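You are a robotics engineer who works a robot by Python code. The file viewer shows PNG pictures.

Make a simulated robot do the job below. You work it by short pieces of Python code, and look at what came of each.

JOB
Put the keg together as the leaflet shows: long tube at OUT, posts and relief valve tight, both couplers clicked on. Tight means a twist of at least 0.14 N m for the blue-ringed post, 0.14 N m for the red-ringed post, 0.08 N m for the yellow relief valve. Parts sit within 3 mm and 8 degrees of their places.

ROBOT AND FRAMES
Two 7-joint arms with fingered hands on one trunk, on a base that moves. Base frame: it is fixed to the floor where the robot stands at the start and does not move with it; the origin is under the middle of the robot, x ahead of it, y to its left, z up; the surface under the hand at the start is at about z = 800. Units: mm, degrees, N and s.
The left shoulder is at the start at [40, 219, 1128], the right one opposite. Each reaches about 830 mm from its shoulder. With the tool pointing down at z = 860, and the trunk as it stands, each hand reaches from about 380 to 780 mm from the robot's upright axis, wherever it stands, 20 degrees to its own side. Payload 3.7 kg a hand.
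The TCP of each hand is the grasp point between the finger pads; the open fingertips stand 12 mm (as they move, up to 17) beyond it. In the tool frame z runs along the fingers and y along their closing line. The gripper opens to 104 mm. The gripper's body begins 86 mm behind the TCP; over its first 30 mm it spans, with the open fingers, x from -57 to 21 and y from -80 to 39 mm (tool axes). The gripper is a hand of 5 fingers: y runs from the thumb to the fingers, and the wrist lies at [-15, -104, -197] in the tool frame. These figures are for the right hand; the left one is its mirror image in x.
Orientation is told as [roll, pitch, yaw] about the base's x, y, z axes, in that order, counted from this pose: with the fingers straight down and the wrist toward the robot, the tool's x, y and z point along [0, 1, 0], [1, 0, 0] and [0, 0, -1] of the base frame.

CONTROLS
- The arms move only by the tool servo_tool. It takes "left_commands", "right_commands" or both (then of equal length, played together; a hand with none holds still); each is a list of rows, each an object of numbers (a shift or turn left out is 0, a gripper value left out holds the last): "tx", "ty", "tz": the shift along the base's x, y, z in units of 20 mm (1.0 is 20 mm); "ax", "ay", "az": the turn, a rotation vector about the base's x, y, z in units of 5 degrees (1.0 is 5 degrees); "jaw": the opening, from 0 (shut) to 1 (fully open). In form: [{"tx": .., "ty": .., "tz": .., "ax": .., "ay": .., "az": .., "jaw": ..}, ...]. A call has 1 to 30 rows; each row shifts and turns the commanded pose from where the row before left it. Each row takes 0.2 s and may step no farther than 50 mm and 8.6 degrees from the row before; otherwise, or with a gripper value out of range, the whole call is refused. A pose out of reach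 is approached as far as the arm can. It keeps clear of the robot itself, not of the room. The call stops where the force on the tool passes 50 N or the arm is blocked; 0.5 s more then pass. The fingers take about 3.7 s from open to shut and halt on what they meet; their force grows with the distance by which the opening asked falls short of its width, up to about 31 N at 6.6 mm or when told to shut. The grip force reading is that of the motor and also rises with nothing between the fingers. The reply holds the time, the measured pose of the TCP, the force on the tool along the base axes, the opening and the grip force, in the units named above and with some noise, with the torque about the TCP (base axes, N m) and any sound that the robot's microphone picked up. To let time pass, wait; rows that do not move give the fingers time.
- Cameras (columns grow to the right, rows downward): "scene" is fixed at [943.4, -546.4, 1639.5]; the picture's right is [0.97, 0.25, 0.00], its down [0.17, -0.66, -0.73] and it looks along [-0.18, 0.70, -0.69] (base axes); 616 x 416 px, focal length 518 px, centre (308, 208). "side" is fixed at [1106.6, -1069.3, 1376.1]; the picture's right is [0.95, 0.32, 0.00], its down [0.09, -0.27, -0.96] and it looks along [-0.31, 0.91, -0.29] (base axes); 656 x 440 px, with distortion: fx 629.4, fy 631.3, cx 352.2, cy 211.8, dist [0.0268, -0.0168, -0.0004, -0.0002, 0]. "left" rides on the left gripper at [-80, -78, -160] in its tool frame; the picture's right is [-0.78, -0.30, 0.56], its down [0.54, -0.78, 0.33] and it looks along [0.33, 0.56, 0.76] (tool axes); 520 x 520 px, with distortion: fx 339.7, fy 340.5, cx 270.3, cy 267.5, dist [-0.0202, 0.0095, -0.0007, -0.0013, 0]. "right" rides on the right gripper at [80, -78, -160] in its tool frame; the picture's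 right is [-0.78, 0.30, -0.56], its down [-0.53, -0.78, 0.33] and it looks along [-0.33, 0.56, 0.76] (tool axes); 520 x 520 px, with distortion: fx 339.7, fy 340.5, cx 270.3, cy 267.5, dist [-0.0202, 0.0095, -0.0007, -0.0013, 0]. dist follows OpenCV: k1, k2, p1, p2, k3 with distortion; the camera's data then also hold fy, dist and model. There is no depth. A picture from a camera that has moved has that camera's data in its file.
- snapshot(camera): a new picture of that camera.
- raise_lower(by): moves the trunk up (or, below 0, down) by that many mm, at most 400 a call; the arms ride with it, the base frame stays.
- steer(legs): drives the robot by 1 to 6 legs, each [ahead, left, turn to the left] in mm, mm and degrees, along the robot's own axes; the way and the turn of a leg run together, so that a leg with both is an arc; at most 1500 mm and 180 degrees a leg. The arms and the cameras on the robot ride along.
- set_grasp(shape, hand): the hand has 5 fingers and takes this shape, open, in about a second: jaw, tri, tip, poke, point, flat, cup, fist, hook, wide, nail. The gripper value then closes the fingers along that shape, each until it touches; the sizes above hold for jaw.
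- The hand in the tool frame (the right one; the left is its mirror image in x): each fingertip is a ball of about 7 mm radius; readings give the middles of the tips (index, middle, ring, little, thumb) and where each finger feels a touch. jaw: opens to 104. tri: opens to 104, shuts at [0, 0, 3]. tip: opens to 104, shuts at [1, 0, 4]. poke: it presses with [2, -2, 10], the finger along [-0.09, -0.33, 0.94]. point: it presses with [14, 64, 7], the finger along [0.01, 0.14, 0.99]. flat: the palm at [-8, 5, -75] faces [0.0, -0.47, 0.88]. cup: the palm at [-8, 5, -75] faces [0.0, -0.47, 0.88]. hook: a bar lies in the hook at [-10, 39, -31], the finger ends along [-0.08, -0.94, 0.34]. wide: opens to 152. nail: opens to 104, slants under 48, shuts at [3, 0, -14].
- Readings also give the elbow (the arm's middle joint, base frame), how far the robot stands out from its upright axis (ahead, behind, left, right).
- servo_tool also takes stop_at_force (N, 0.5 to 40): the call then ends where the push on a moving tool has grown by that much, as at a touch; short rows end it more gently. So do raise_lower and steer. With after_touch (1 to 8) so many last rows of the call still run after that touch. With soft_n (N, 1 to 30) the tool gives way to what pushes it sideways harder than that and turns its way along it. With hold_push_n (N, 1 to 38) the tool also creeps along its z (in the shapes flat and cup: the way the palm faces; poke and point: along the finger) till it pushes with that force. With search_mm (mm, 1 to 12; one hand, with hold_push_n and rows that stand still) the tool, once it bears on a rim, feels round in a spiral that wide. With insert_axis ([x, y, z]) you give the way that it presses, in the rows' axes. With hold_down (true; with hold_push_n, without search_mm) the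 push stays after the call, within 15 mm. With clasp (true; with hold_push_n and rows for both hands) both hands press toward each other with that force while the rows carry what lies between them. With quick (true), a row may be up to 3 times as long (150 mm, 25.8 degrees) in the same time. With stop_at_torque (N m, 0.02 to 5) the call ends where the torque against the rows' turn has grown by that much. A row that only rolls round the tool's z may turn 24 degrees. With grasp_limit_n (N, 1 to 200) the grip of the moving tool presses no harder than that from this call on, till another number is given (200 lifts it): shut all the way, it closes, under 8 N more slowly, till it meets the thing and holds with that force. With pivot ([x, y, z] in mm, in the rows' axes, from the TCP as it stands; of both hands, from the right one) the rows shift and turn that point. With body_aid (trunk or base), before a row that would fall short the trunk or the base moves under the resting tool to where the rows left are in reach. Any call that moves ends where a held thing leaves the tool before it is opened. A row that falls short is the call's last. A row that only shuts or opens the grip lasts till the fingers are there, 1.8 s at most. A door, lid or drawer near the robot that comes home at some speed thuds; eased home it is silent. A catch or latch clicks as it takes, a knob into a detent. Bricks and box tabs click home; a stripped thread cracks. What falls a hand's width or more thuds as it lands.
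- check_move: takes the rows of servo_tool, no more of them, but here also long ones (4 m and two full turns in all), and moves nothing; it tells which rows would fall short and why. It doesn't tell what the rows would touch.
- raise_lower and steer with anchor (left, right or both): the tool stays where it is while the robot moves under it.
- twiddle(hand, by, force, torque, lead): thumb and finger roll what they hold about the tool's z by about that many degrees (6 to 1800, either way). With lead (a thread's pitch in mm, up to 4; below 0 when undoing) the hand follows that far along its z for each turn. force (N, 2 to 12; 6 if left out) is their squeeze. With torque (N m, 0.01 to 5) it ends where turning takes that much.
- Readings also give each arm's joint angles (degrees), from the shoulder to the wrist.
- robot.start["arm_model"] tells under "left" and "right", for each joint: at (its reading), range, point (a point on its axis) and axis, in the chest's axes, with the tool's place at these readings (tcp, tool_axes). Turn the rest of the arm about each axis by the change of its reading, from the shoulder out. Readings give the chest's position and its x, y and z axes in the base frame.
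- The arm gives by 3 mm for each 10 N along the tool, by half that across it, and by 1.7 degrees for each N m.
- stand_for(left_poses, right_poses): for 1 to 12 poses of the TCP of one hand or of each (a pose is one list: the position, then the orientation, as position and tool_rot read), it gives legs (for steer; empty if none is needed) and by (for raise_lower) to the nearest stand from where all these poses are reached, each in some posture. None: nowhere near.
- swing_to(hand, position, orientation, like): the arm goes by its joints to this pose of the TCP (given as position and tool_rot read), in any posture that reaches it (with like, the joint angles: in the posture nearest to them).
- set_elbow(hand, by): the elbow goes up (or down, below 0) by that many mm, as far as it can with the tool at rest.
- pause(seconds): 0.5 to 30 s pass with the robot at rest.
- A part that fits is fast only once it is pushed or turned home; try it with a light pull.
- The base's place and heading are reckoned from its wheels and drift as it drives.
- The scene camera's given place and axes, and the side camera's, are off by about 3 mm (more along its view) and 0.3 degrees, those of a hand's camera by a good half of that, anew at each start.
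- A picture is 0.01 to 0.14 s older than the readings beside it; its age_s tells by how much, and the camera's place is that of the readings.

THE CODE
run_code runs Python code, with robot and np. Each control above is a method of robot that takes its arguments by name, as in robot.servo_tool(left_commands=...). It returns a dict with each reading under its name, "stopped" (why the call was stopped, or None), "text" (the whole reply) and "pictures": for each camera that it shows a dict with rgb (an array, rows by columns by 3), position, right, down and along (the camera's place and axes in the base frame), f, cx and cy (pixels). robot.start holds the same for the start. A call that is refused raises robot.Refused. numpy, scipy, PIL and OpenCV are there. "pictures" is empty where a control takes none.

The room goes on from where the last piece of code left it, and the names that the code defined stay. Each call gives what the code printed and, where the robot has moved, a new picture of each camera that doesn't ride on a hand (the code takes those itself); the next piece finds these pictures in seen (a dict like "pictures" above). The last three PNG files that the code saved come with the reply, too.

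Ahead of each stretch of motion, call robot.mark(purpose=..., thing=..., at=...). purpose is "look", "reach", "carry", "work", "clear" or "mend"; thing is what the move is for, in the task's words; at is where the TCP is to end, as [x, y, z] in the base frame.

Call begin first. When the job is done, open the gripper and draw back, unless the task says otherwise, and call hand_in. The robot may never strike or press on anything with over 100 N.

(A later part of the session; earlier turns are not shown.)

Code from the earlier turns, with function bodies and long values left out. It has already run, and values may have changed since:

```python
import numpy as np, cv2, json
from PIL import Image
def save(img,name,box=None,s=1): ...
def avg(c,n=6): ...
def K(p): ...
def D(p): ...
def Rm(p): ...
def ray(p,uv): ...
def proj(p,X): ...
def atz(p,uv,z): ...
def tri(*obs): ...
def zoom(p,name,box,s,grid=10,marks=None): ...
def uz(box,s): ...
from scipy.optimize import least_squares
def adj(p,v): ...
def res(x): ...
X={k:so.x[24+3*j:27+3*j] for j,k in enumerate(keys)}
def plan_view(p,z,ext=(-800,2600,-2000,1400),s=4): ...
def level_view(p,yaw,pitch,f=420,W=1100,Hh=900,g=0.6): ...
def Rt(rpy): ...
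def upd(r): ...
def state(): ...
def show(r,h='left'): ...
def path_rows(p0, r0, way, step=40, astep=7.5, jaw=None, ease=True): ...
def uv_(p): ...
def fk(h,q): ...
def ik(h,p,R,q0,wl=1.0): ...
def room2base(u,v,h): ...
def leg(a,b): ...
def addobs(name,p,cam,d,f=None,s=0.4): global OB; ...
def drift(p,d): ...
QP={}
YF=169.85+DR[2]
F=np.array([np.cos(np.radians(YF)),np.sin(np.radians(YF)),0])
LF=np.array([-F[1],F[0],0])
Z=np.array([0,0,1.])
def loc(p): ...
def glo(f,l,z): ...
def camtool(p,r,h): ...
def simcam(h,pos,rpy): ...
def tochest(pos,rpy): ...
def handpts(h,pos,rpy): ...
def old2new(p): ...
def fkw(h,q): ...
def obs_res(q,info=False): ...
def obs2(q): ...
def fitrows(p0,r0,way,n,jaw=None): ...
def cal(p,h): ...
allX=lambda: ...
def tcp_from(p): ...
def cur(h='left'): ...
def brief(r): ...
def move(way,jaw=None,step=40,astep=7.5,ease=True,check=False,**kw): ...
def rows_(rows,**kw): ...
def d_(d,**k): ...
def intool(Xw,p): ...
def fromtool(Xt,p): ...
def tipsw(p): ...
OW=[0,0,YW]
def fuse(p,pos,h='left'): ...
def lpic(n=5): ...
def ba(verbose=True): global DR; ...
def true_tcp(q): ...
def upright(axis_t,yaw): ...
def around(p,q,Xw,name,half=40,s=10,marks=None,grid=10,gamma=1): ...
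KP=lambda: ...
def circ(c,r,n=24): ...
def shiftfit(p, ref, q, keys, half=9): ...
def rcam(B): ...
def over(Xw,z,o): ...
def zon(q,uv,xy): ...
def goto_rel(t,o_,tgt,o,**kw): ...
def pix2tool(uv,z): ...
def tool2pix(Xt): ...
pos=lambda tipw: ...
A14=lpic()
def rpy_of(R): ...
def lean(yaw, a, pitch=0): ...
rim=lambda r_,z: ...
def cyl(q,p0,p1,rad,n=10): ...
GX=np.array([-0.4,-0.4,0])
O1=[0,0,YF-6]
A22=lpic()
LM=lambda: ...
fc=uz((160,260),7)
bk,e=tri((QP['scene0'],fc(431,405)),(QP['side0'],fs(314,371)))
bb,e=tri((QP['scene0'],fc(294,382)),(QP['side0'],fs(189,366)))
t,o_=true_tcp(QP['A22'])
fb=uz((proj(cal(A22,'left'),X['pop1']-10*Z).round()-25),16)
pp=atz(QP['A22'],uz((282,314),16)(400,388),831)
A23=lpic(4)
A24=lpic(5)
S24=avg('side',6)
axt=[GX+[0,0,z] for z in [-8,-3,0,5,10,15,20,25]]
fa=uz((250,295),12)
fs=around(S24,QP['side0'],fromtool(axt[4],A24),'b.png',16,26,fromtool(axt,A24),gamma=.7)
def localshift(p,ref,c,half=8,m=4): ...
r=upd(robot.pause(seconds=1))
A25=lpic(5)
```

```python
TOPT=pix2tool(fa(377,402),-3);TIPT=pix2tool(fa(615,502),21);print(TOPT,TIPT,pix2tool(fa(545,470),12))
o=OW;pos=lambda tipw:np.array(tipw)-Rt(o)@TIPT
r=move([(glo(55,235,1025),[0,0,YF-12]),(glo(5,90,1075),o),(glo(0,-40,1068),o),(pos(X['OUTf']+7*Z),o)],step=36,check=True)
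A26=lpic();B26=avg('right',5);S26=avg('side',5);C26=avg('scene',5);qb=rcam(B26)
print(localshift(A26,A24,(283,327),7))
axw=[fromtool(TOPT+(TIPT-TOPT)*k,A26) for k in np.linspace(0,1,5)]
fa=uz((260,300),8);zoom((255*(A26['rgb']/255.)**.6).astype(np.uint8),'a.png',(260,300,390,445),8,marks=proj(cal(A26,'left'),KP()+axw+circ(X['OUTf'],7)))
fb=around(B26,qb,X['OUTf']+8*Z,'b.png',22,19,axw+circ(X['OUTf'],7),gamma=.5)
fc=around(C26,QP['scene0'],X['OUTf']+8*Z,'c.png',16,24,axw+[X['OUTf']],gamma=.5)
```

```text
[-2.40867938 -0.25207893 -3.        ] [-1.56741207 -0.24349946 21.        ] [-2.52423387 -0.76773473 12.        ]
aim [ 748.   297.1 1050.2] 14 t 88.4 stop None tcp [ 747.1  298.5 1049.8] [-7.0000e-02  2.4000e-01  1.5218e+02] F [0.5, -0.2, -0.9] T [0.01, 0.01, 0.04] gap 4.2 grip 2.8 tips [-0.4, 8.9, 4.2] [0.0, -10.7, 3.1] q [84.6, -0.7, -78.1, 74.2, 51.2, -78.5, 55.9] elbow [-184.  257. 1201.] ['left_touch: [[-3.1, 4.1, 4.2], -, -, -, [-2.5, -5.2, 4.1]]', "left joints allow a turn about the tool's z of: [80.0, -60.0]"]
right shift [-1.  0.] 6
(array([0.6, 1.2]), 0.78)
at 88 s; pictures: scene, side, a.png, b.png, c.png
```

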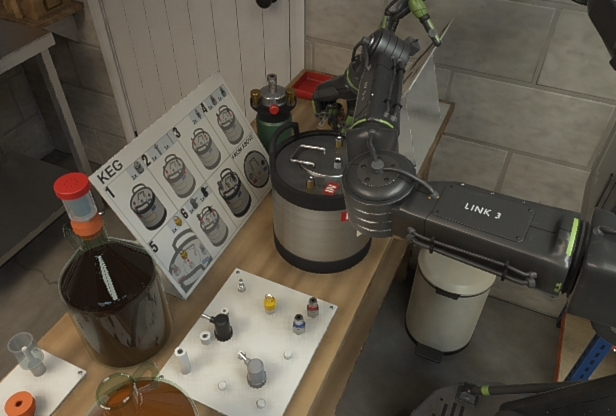

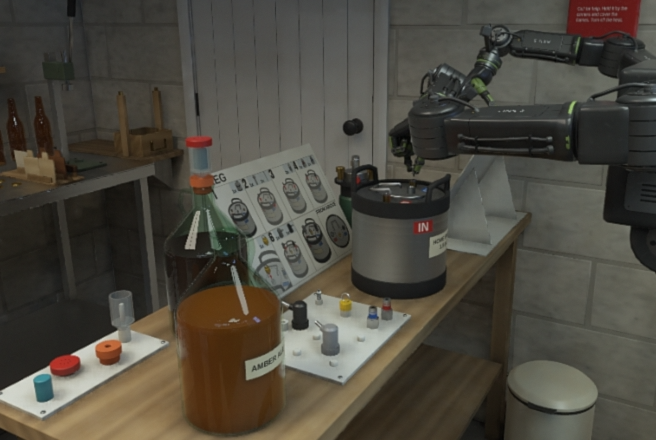

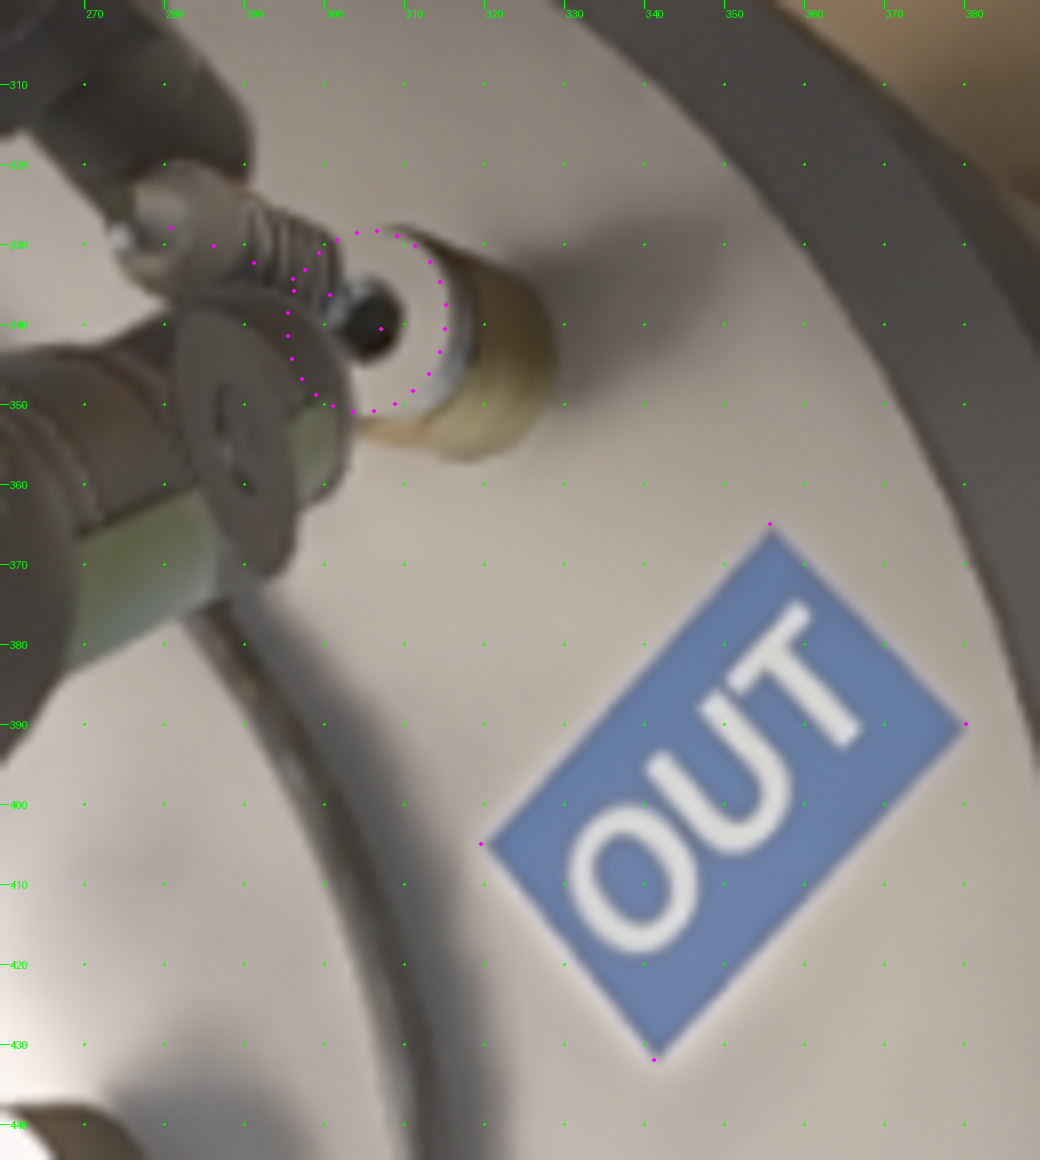

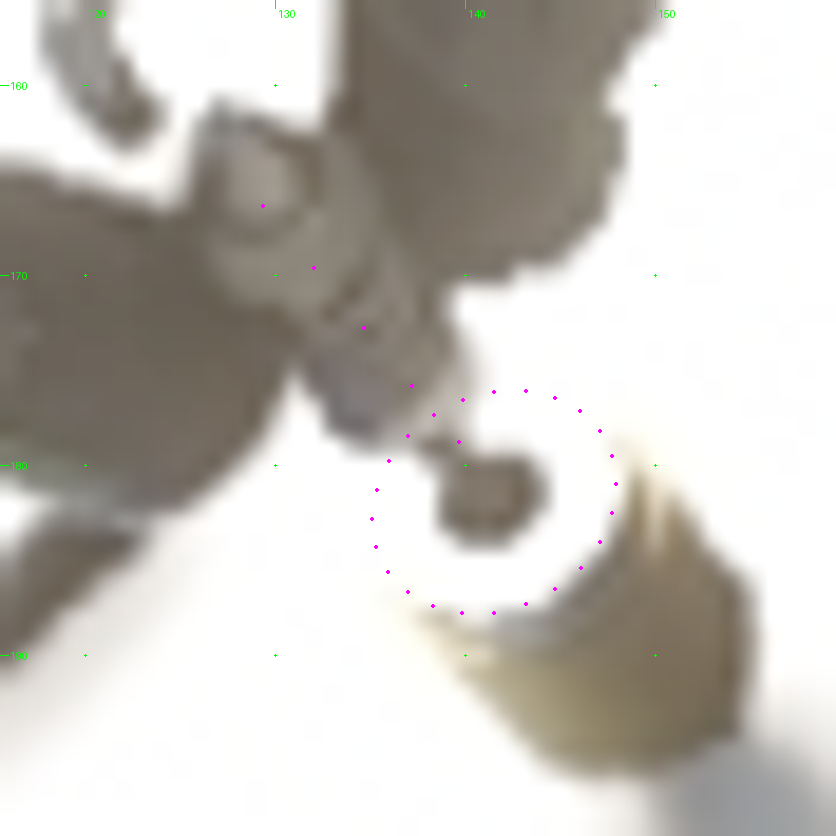

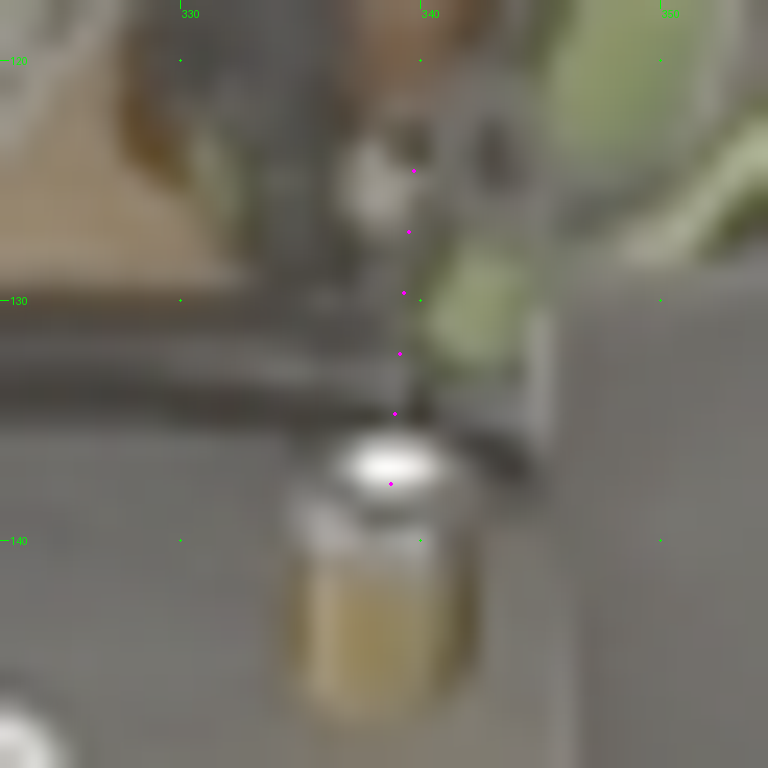

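```python
def anchor(q,Xw,uv):
    # shift a camera sideways so that Xw falls on uv
    o,d=ray(q,uv);v=np.array(Xw)-o;q=dict(q);q['position']=q['position']+(v-d*np.dot(v,d));return q
qa=anchor(cal(A26,'left'),X['OUTf'],fa(365,320));qb2=anchor(qb,X['OUTf'],fb(492,499))
tp,e=tri((qa,fa(329,298)),(qb2,fb(450,447)));print('tip',loc(tp)-loc(X['OUTf']),e)
t2,e=tri((qa,fa(169,230)),(qb2,fb(268,196)));print('ring',loc(t2)-loc(X['OUTf']),e)
t3,e=tri((qa,fa(283,276)),(qb2,fb(388,378)));print('body bottom',loc(t3)-loc(X['OUTf']),e)
dd=X['OUTf']-(fromtool(TIPT,A26)+qa['position']-cal(A26,'left')['position']);print('model',-dd@F,-dd@LF,-dd[2])
```

```text
tip [-0.06130225 -0.75960991  6.57762559] [[0.3, 0.1], [-0.0, -0.2]]
ring [ 0.79990953 -1.14472583 29.57762559] [[-0.2, -0.1], [0.0, 0.1]]
body bottom [-0.3749012  -1.40896012 14.67762559] [[0.3, 0.1], [-0.0, -0.2]]
model 0.276379397409642 -0.897236277348652 6.488893359943631
at 88 s; pictures: none, as the robot has not moved
```

```python
r=rows_([d_(1.0*LF-2.5*Z),d_(-2.5*Z)]+[d_(-2*Z)]*3+[d_(-1.3*Z)]*5,stop_at_force=1.8)
A27=lpic();B27=avg('right',5);qb=rcam(B27)
print(localshift(A27,A26,(283,327),7))
axw=[X['OUTf']+z*Z for z in [0,5,10,15,20]]
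fa=uz((250,295),12);zoom((255*(A27['rgb']/255.)**.6).astype(np.uint8),'a.png',(250,295,325,370),12,marks=proj(cal(A27,'left'),axw+circ(X['OUTf'],7)))
fb=around(B27,qb,X['OUTf']+8*Z,'b.png',22,19,axw+circ(X['OUTf'],7),gamma=.5)
```

```text
t 90.7 stop stopped in row 9 (left hand): the force on the tool changed by as much as was asked; the commanded pose now lies on the row's line, as far along as the tool got tcp [ 746.8  296.9 1035.4] [-9.0000e-02  2.9000e-01  1.5202e+02] F [0.4, 0.5, 0.4] T [-0.03, -0.03, 0.0] gap 4.2 grip 3.2 tips [-0.4, 8.9, 4.2] [-0.9, -11.0, 3.4] q [83.1, -0.5, -78.7, 74.2, 50.0, -77.4, 56.2] elbow [-184.  260. 1195.] ['left_touch: [[-1.1, 3.7, 3.6], -, -, -, [-2.0, -5.5, 3.5]]', "left joints allow a turn about the tool's z of: [80.0, -60.0]", "stopped in row 9 (left hand): the force on the tool changed by as much as was asked; the commanded pose now lies on the row's line, as far along as the tool got"]
right shift [-1.  0.] 6
(array([ 0.7, -0.4]), 0.8)
at 91 s; pictures: scene, side, a.png, b.png
```

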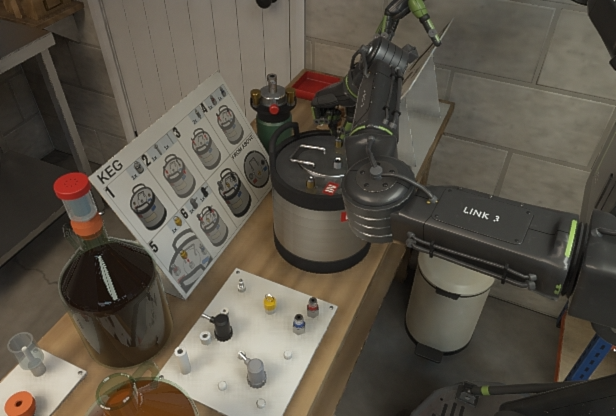

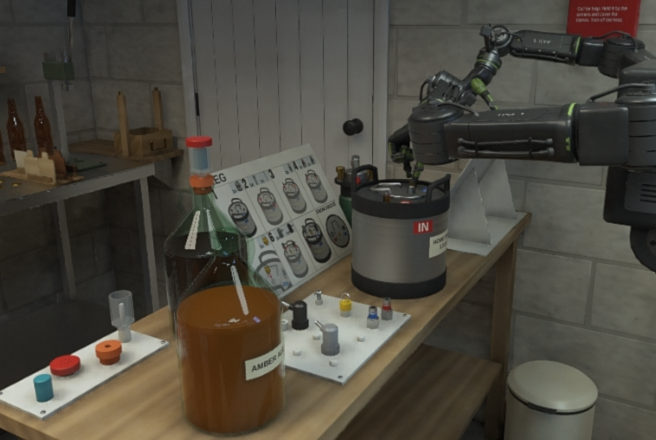

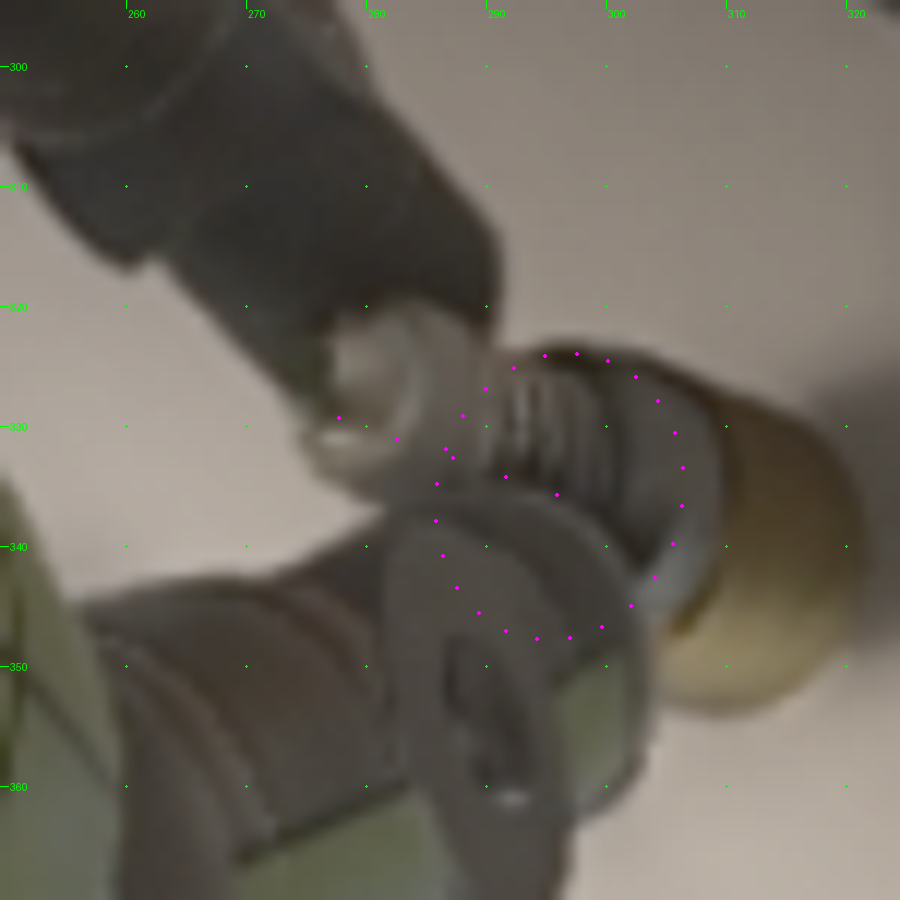

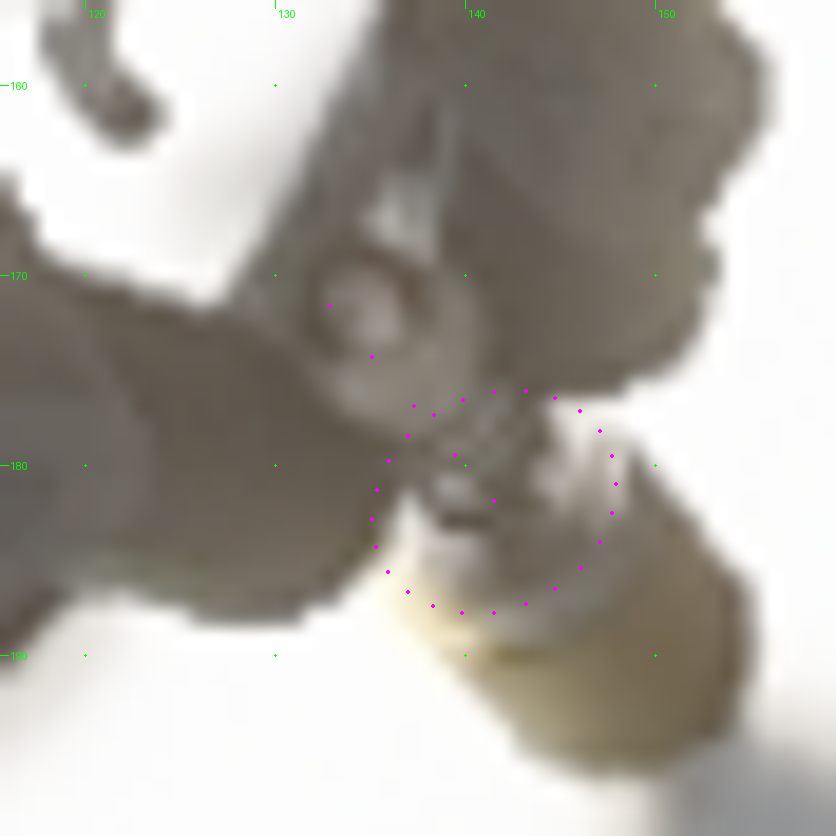

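```python
robot.mark(purpose='clear',thing='poppet at OUT',at=[747,296,1068])
r=rows_([d_(1.3*LF-0.6*F),dict(jaw=0.2)])
r=rows_([d_(z*Z) for z in [7,14,12]])
A28=lpic();B28=avg('right',5);qb=rcam(B28);S28=avg('side',5)
axw=[X['OUTf']+z*Z for z in [0,5,10,15,20]]
fa=around(A28,cal(A28,'left'),X['OUTf']+8*Z,'a.png',28,15,axw+circ(X['OUTf'],7),gamma=.6)
fb=around(B28,qb,X['OUTf']+8*Z,'b.png',22,19,axw+circ(X['OUTf'],7),gamma=.7)
```

```text
t 92.3 stop None tcp [ 746.5  294.9 1035.8] [-8.0000e-02  2.4000e-01  1.5219e+02] F [0.0, 0.4, 0.4] T [-0.02, 0.0, -0.02] gap 18.7 grip 0.0 tips [-0.1, 18.1, 5.2] [0.2, -18.5, 2.3] q [83.0, -0.1, -78.7, 74.7, 49.9, -77.5, 56.3] elbow [-185.  260. 1195.] ["left joints allow a turn about the tool's z of: [80.0, -60.0]"]
t 93.4 stop None tcp [ 745.8  296.8 1069.2] [-9.0000e-02  2.0000e-01  1.5203e+02] F [-0.3, -0.3, 0.3] T [0.01, 0.01, 0.0] gap 18.7 grip 0.0 tips [-0.1, 18.1, 5.2] [0.2, -18.5, 2.3] q [85.9, -0.8, -76.2, 74.0, 52.1, -80.2, 54.7] elbow [-182.  259. 1210.] ["left joints allow a turn about the tool's z of: [80.0, -60.0]"]
right shift [-0.9 -0.1] 5
at 93 s; pictures: scene, side, a.png, b.png
```

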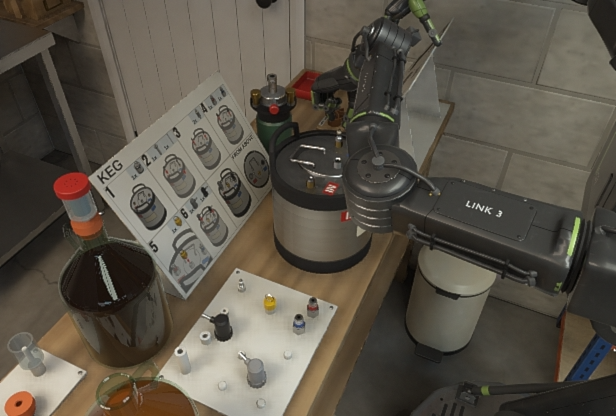

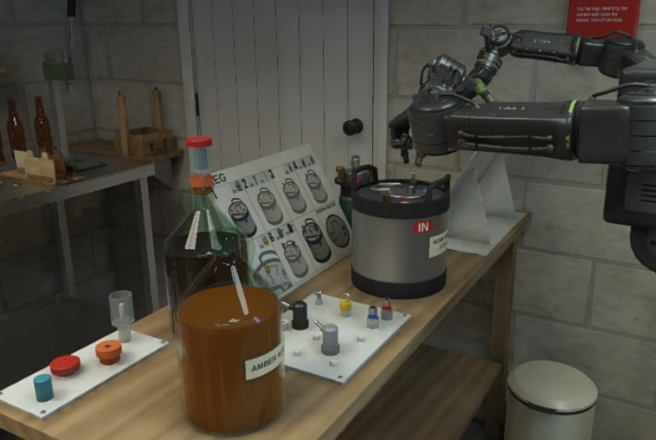

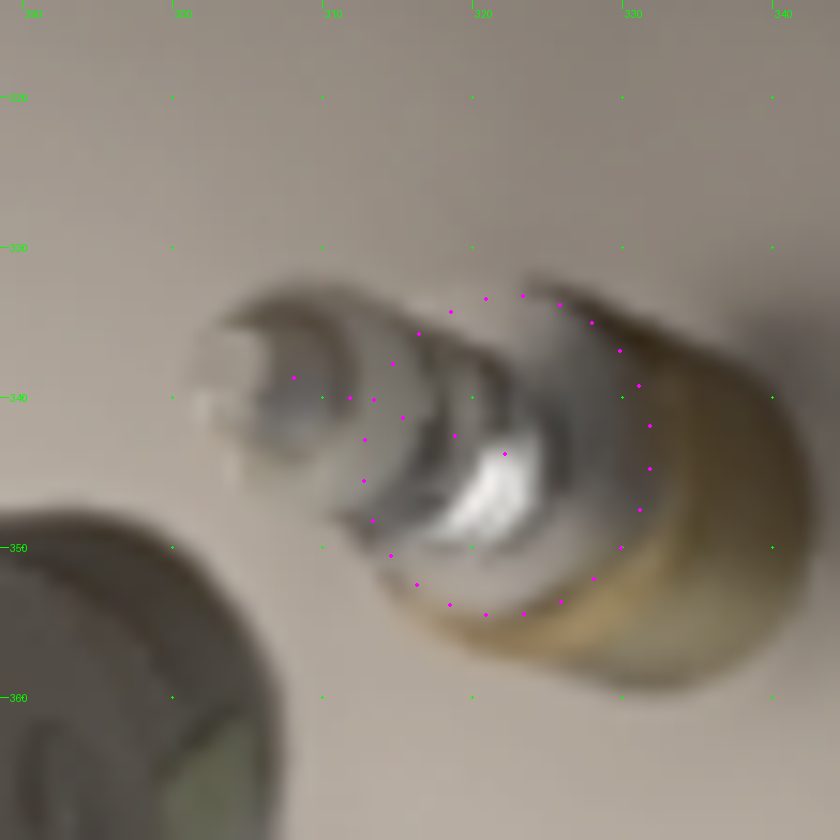

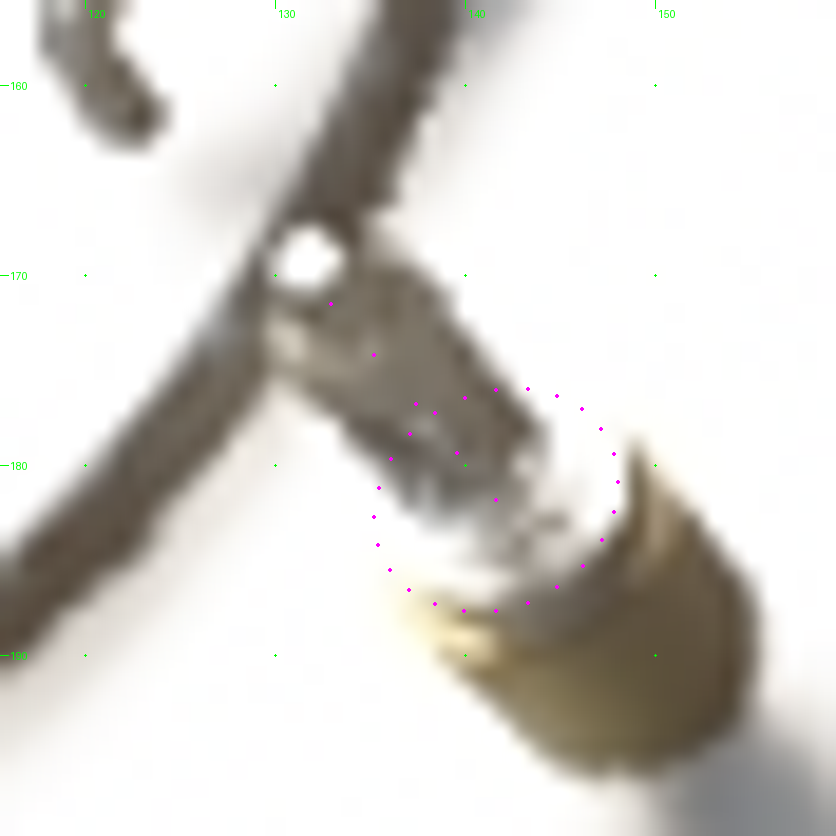

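```python
S28=avg('side',10);C28=avg('scene',10)
around(S28,QP['side0'],X['OUTf']+8*Z,'a.png',14,28,[X['OUTf']+z*Z for z in [-4,0,5,10,15,20,25]],gamma=.6)
around(C28,QP['scene0'],X['OUTf']+8*Z,'b.png',14,28,[X['OUTf']+z*Z for z in [-4,0,5,10,15,20,25]],gamma=.6)
im=Image.fromarray(A14['rgb']).crop((180,92,220,132)).resize((800,800),Image.BICUBIC).rotate(-42);im.save('c.png')
```

```text
at 93 s; pictures: a.png, b.png, c.png
```

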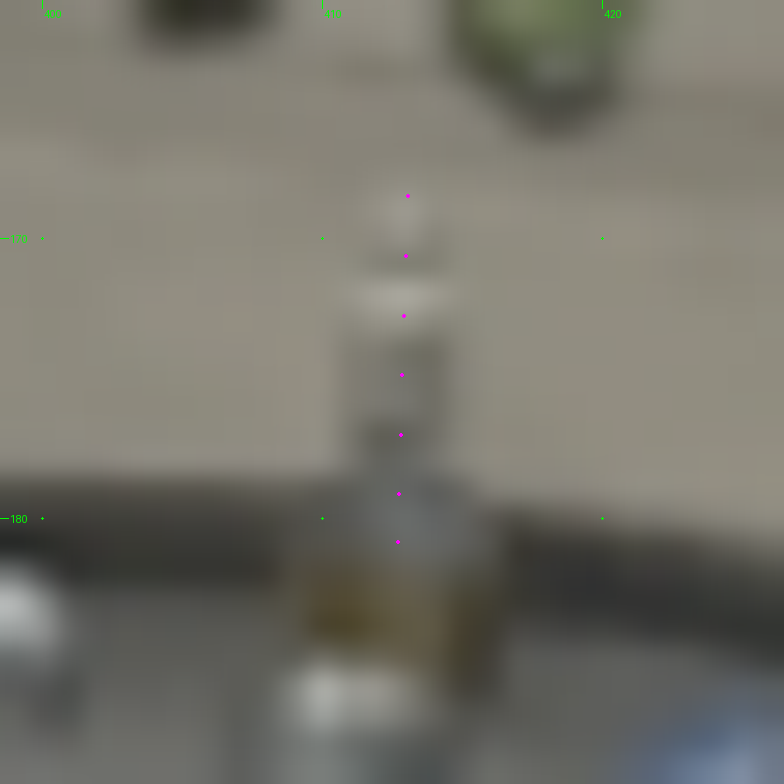

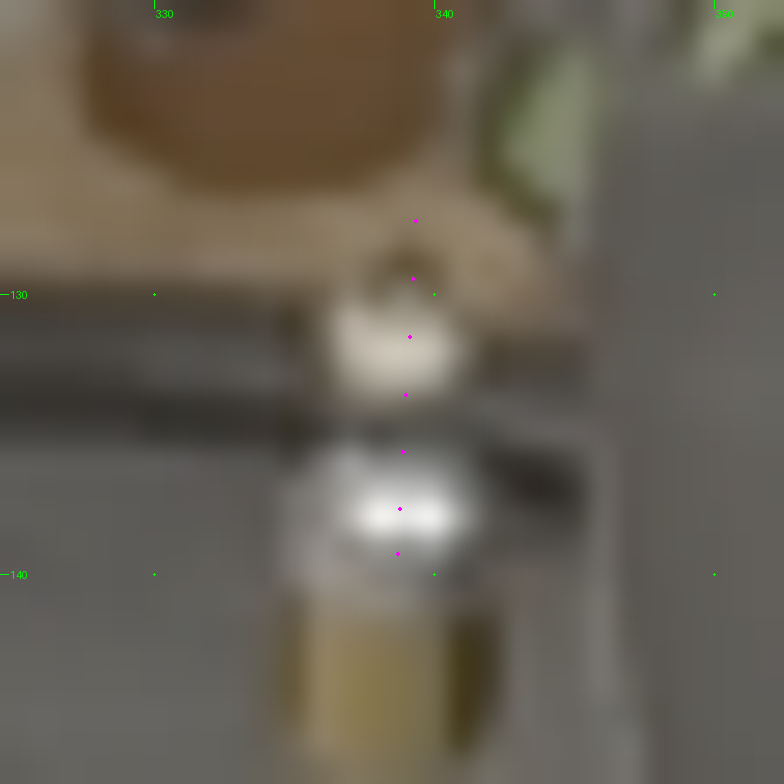

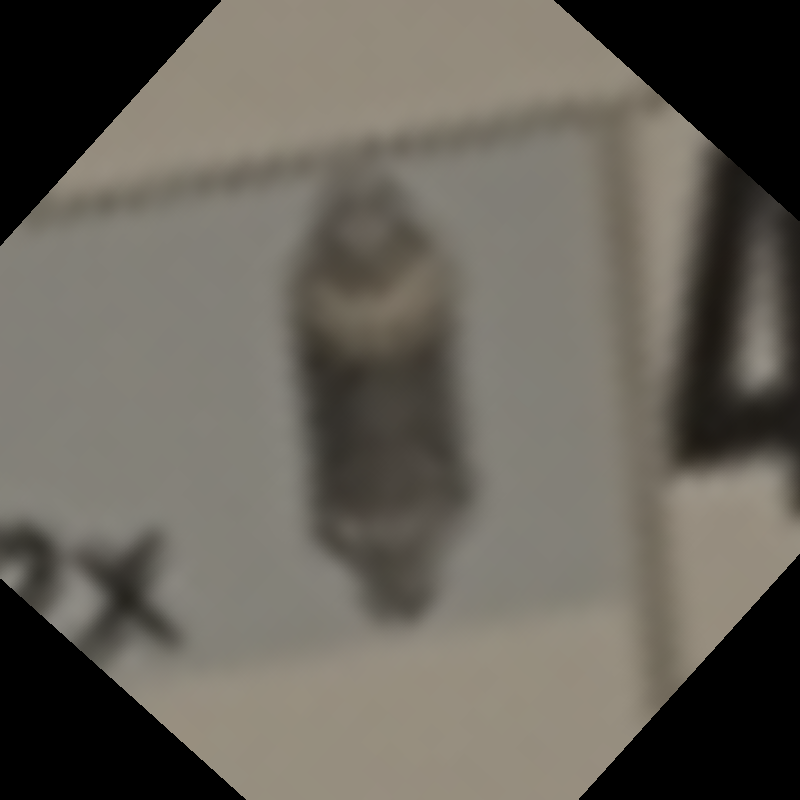

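```python
GX=np.array([0.2,-0.5,0])
O2=[0,0,YF-25]
robot.mark(purpose='reach',thing='second poppet',at=over(X['pop2'],832,O2).round(1).tolist())
r=move([(glo(0,60,1080),[0,0,YF-22]),(glo(55,195,1040),O2),(over(X['pop2'],930,O2),O2),(over(X['pop2'],862,O2),O2)],check=True)
A29=lpic()
fa=uz((230,170),4);zoom(A29,'a.png',(230,170,520,520),4,marks=proj(cal(A29,'left'),LM()))
fb=around(A29,cal(A29,'left'),X['pop2']-10*Z,'b.png',25,16,[X['pop2']-k*Z for k in range(0,35,5)])
```

```text
aim [626.5  32.3 862. ] 13 t 96.5 stop None tcp [627.2  28.7 862. ] [ 4.30e-01 -1.00e-02  1.47e+02] F [-0.4, 0.7, -0.6] T [0.01, 0.0, 0.0] gap 18.7 grip 0.1 tips [-0.1, 18.1, 5.2] [0.2, -18.5, 2.3] q [63.1, 32.6, -75.3, 71.1, 57.1, -46.7, 18.9] elbow [-245.  439. 1108.] ["left joints allow a turn about the tool's z of: [50.0, -110.0]"]
at 96 s; pictures: scene, side, a.png, b.png
```

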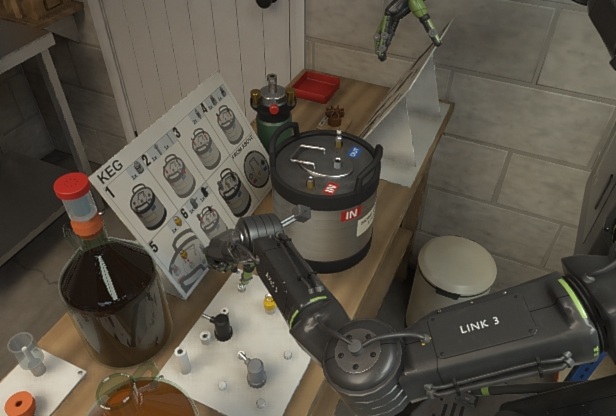

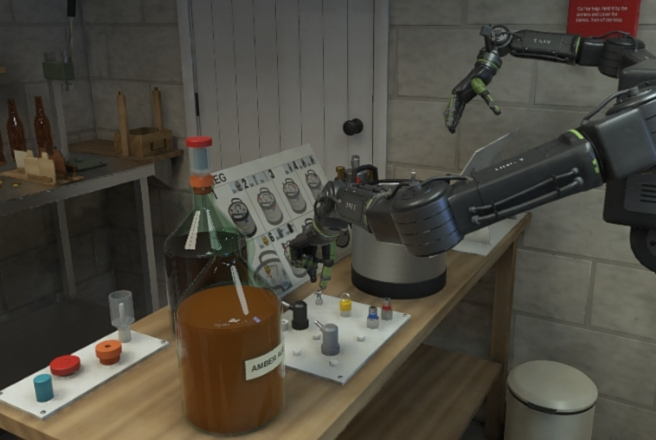

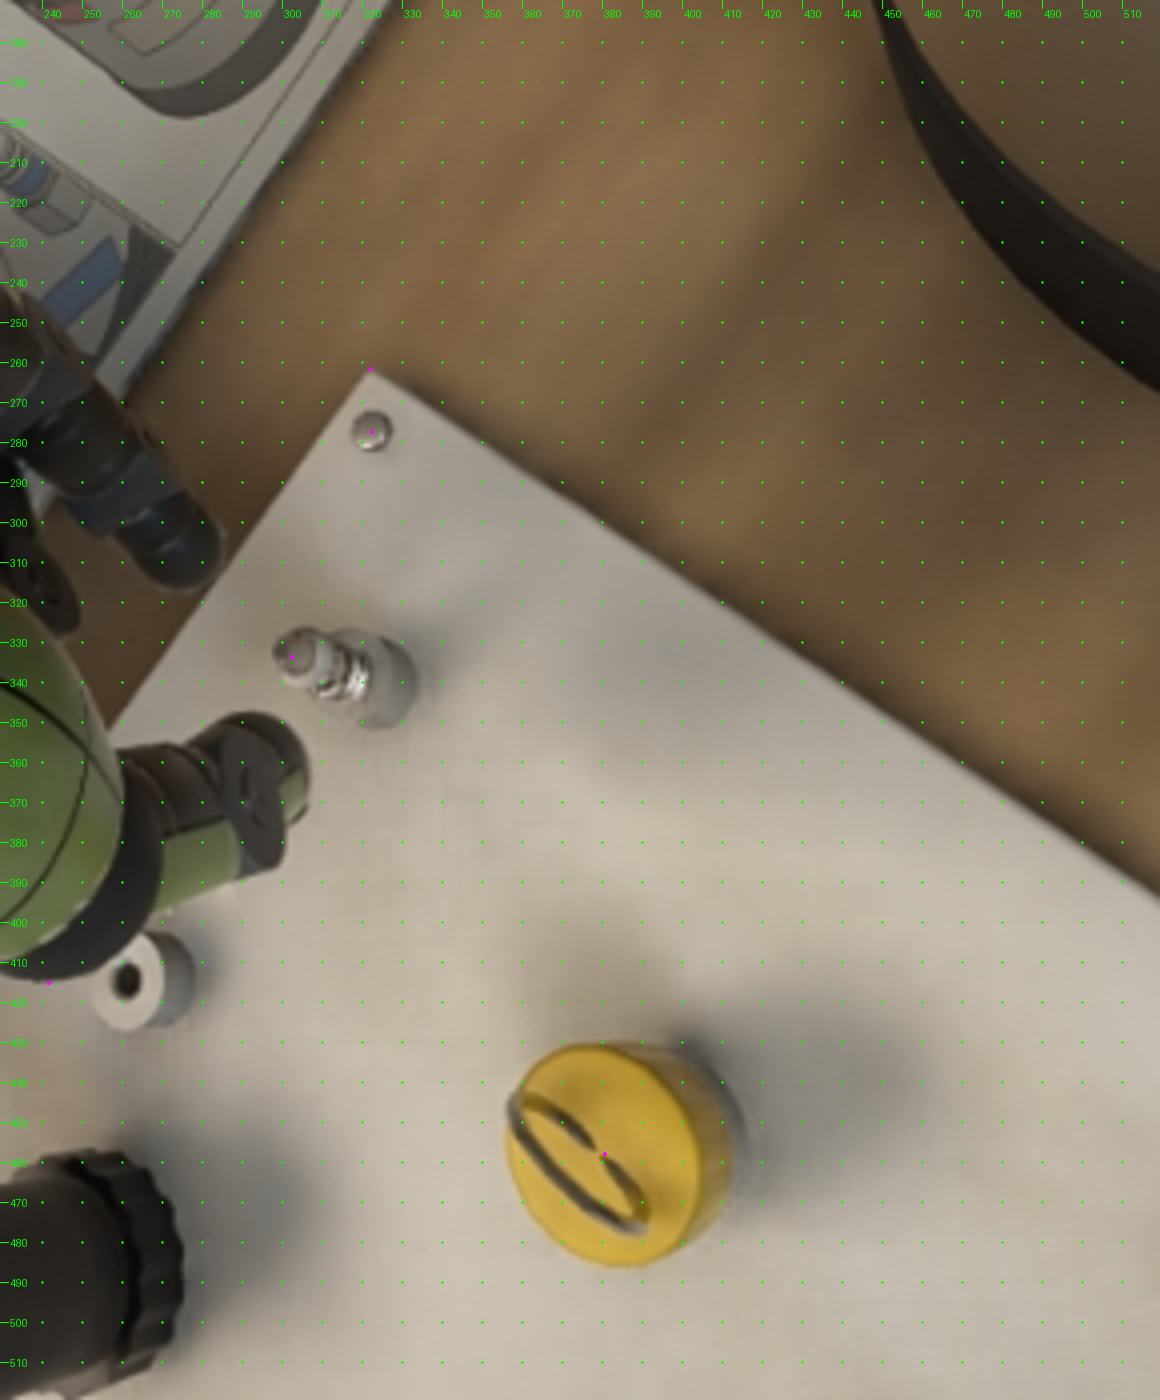

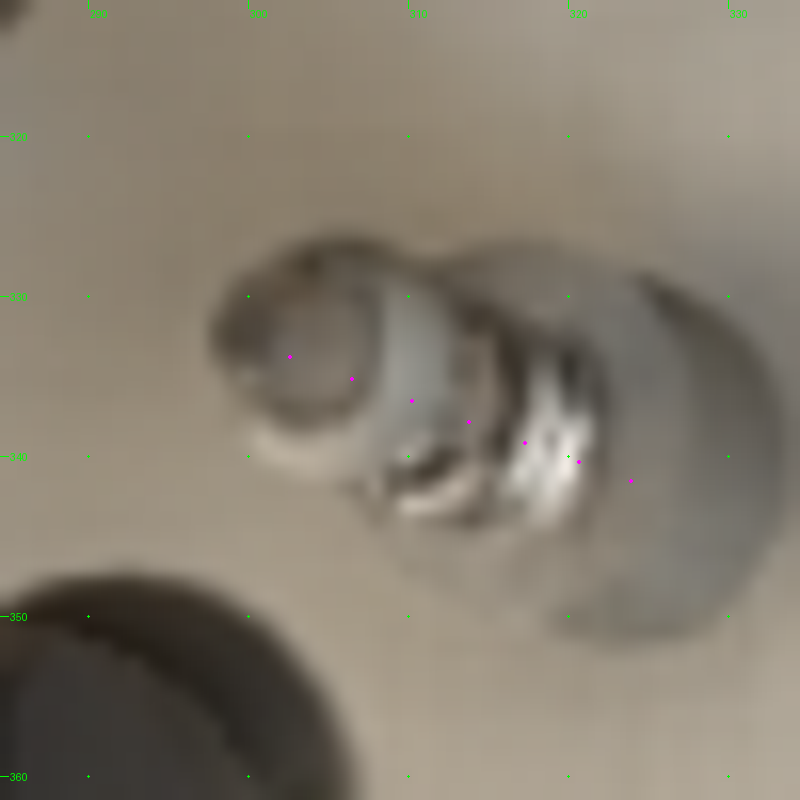

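```python
def localize(p,d,f=None):
    q0=cal(p,'left');pts=np.array([X[k] for k in d]);uv=np.array([f(*v) if f else v for v in d.values()])
    s=least_squares(lambda v:np.r_[(proj(adj(q0,v),pts)-uv).ravel()/.4,v/np.array([.65,.65,.65,.06,.06,.06])],np.zeros(6))
    q=adj(q0,s.x);print('loc',s.x.round(2),'res',np.abs(proj(q,pts)-uv).max().round(1));return q
qa=localize(A29,dict(c1=(370,369),s1=(371,431),yel=(603,1155)),fa);q29=qa
print('holder top',zon(qa,fa(127,981),X['pop1']))
t,o_=true_tcp(qa);pp=atz(qa,fb(328,354),834);print(t,pp)
r=goto_rel(t,o_,over(pp,831.5,O2),O2,step=12)
A30=lpic(4)
fa=uz((250,295),12);zoom((255*(A30['rgb']/255.)**.7).astype(np.uint8),'a.png',(250,295,325,370),12,marks=tool2pix([GX+[0,0,z] for z in [-8,-2.5,1,3.5,12]]+circ(GX+[0,0,-2.5],4.7)))
```

```text
loc [0.23 0.03 0.1  0.01 0.   0.01] res 0.3
holder top (np.float64(818.3), array([-0.2,  0.2]))
[627.66861738  29.3258803  862.4964244 ] [625.96226997  32.2986238  834.        ]
t 97.5 stop None tcp [626.7  32.9 832.7] [-2.1000e-01  1.0000e-02  1.4698e+02] F [-0.4, 0.2, -0.9] T [0.0, 0.0, 0.0] gap 18.7 grip 0.0 tips [-0.1, 18.1, 5.2] [0.2, -18.5, 2.3] q [60.6, 30.0, -75.2, 65.9, 57.3, -42.9, 16.7] elbow [-241.  424. 1092.] ["left joints allow a turn about the tool's z of: [50.0, -100.0]"]
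at 98 s; pictures: scene, side, a.png
```

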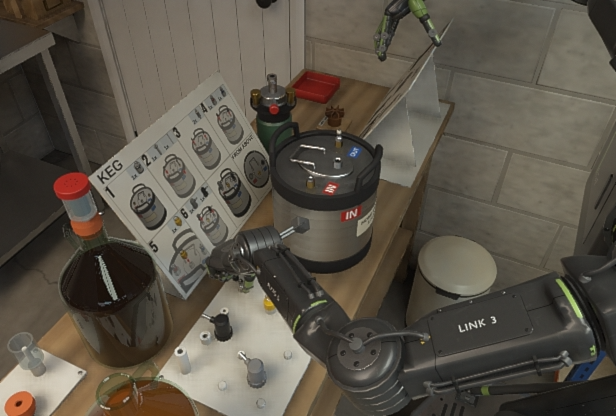

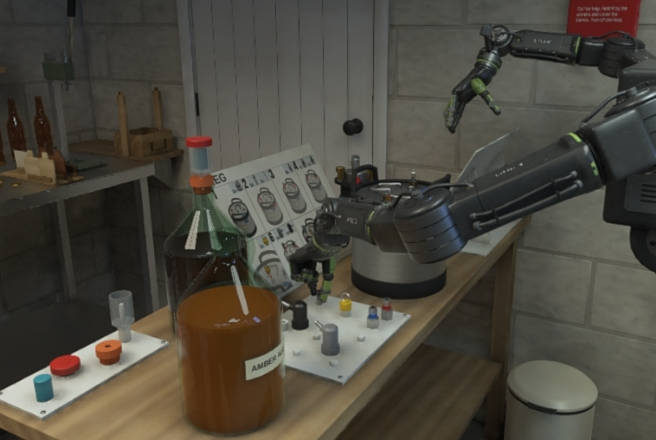

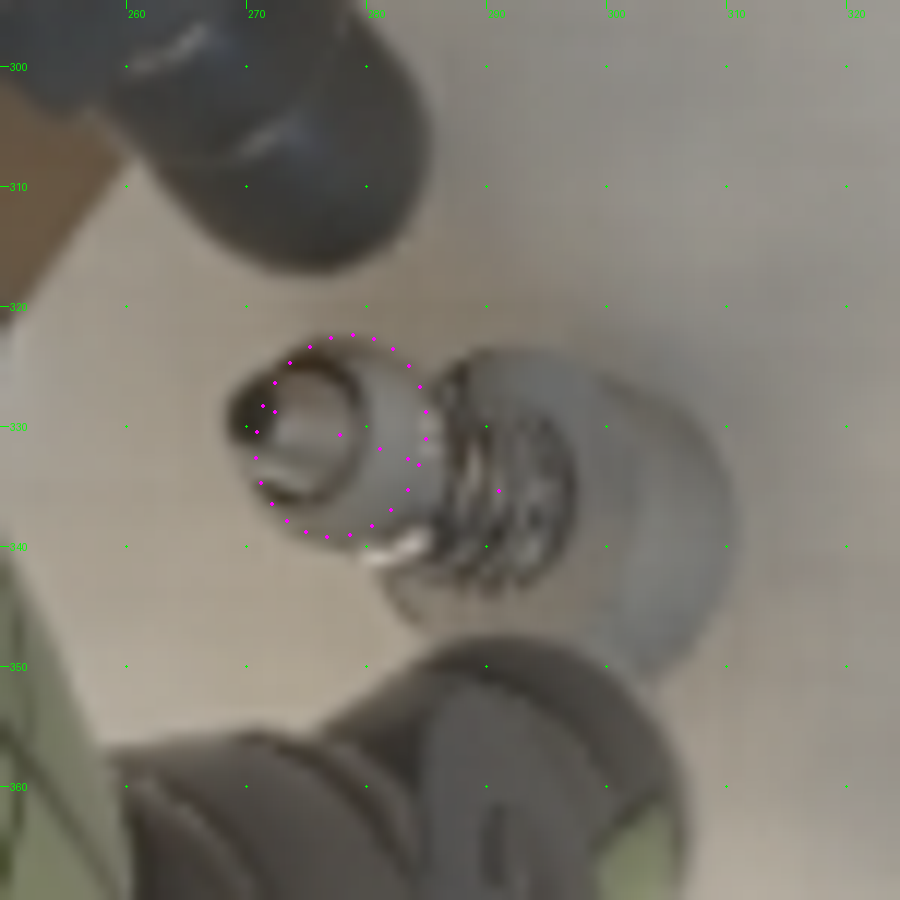

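```python
r=rows_([d_(Rt(O2)@[0.4,0,0],jaw=0.0)]+[dict(jaw=0.0)]*4,grasp_limit_n=4)
robot.mark(purpose='carry',thing='poppet to the IN tube',at=(X['INf']+13*Z).round(1).tolist())
assert r['left_grasp_force']>2
r=rows_([d_([0,0,z]) for z in [3,7,12,16,16,10]])
A31=lpic(5);S31=avg('side',6)
axt=[GX+[0,0,z] for z in [-8,-3,0,5,10,15,20,25]]
fa=uz((250,295),12);zoom((255*(A31['rgb']/255.)**.7).astype(np.uint8),'a.png',(250,295,325,370),12,marks=tool2pix(axt))
fs=around(S31,QP['side0'],fromtool(axt[4],A31),'b.png',16,26,fromtool(axt,A31),gamma=.7)
```

```text
t 99.3 stop None tcp [626.1  32.9 832.7] [-1.70e-01 -5.00e-02  1.47e+02] F [0.2, 0.0, -1.3] T [-0.01, 0.02, -0.01] gap 2.7 grip 3.7 tips [-0.8, 7.8, 5.0] [0.5, -12.2, 3.4] q [60.6, 29.9, -75.2, 65.7, 57.3, -42.8, 16.6] elbow [-243.  425. 1095.] ['left_mean force: [-0.31, 0.04, 0.07]', 'left_touch: [[-0.7, 3.2, 5.0], -, -, -, [0.6, -6.2, 2.6]]', "left joints allow a turn about the tool's z of: [50.0, -100.0]"]
t 101.1 stop None tcp [625.9  34.2 894.7] [ -0.32   0.   147.02] F [0.4, 0.6, 0.3] T [-0.01, 0.05, -0.03] gap 2.7 grip 4.0 tips [-0.8, 7.8, 5.0] [0.5, -12.2, 3.4] q [65.2, 33.0, -72.9, 73.1, 58.6, -50.9, 18.6] elbow [-241.  440. 1120.] ['left_touch: [[-0.4, 2.8, 4.6], -, -, -, [0.3, -5.9, 3.7]]', "left joints allow a turn about the tool's z of: [60.0, -110.0]"]
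at 101 s; pictures: scene, side, a.png, b.png
```

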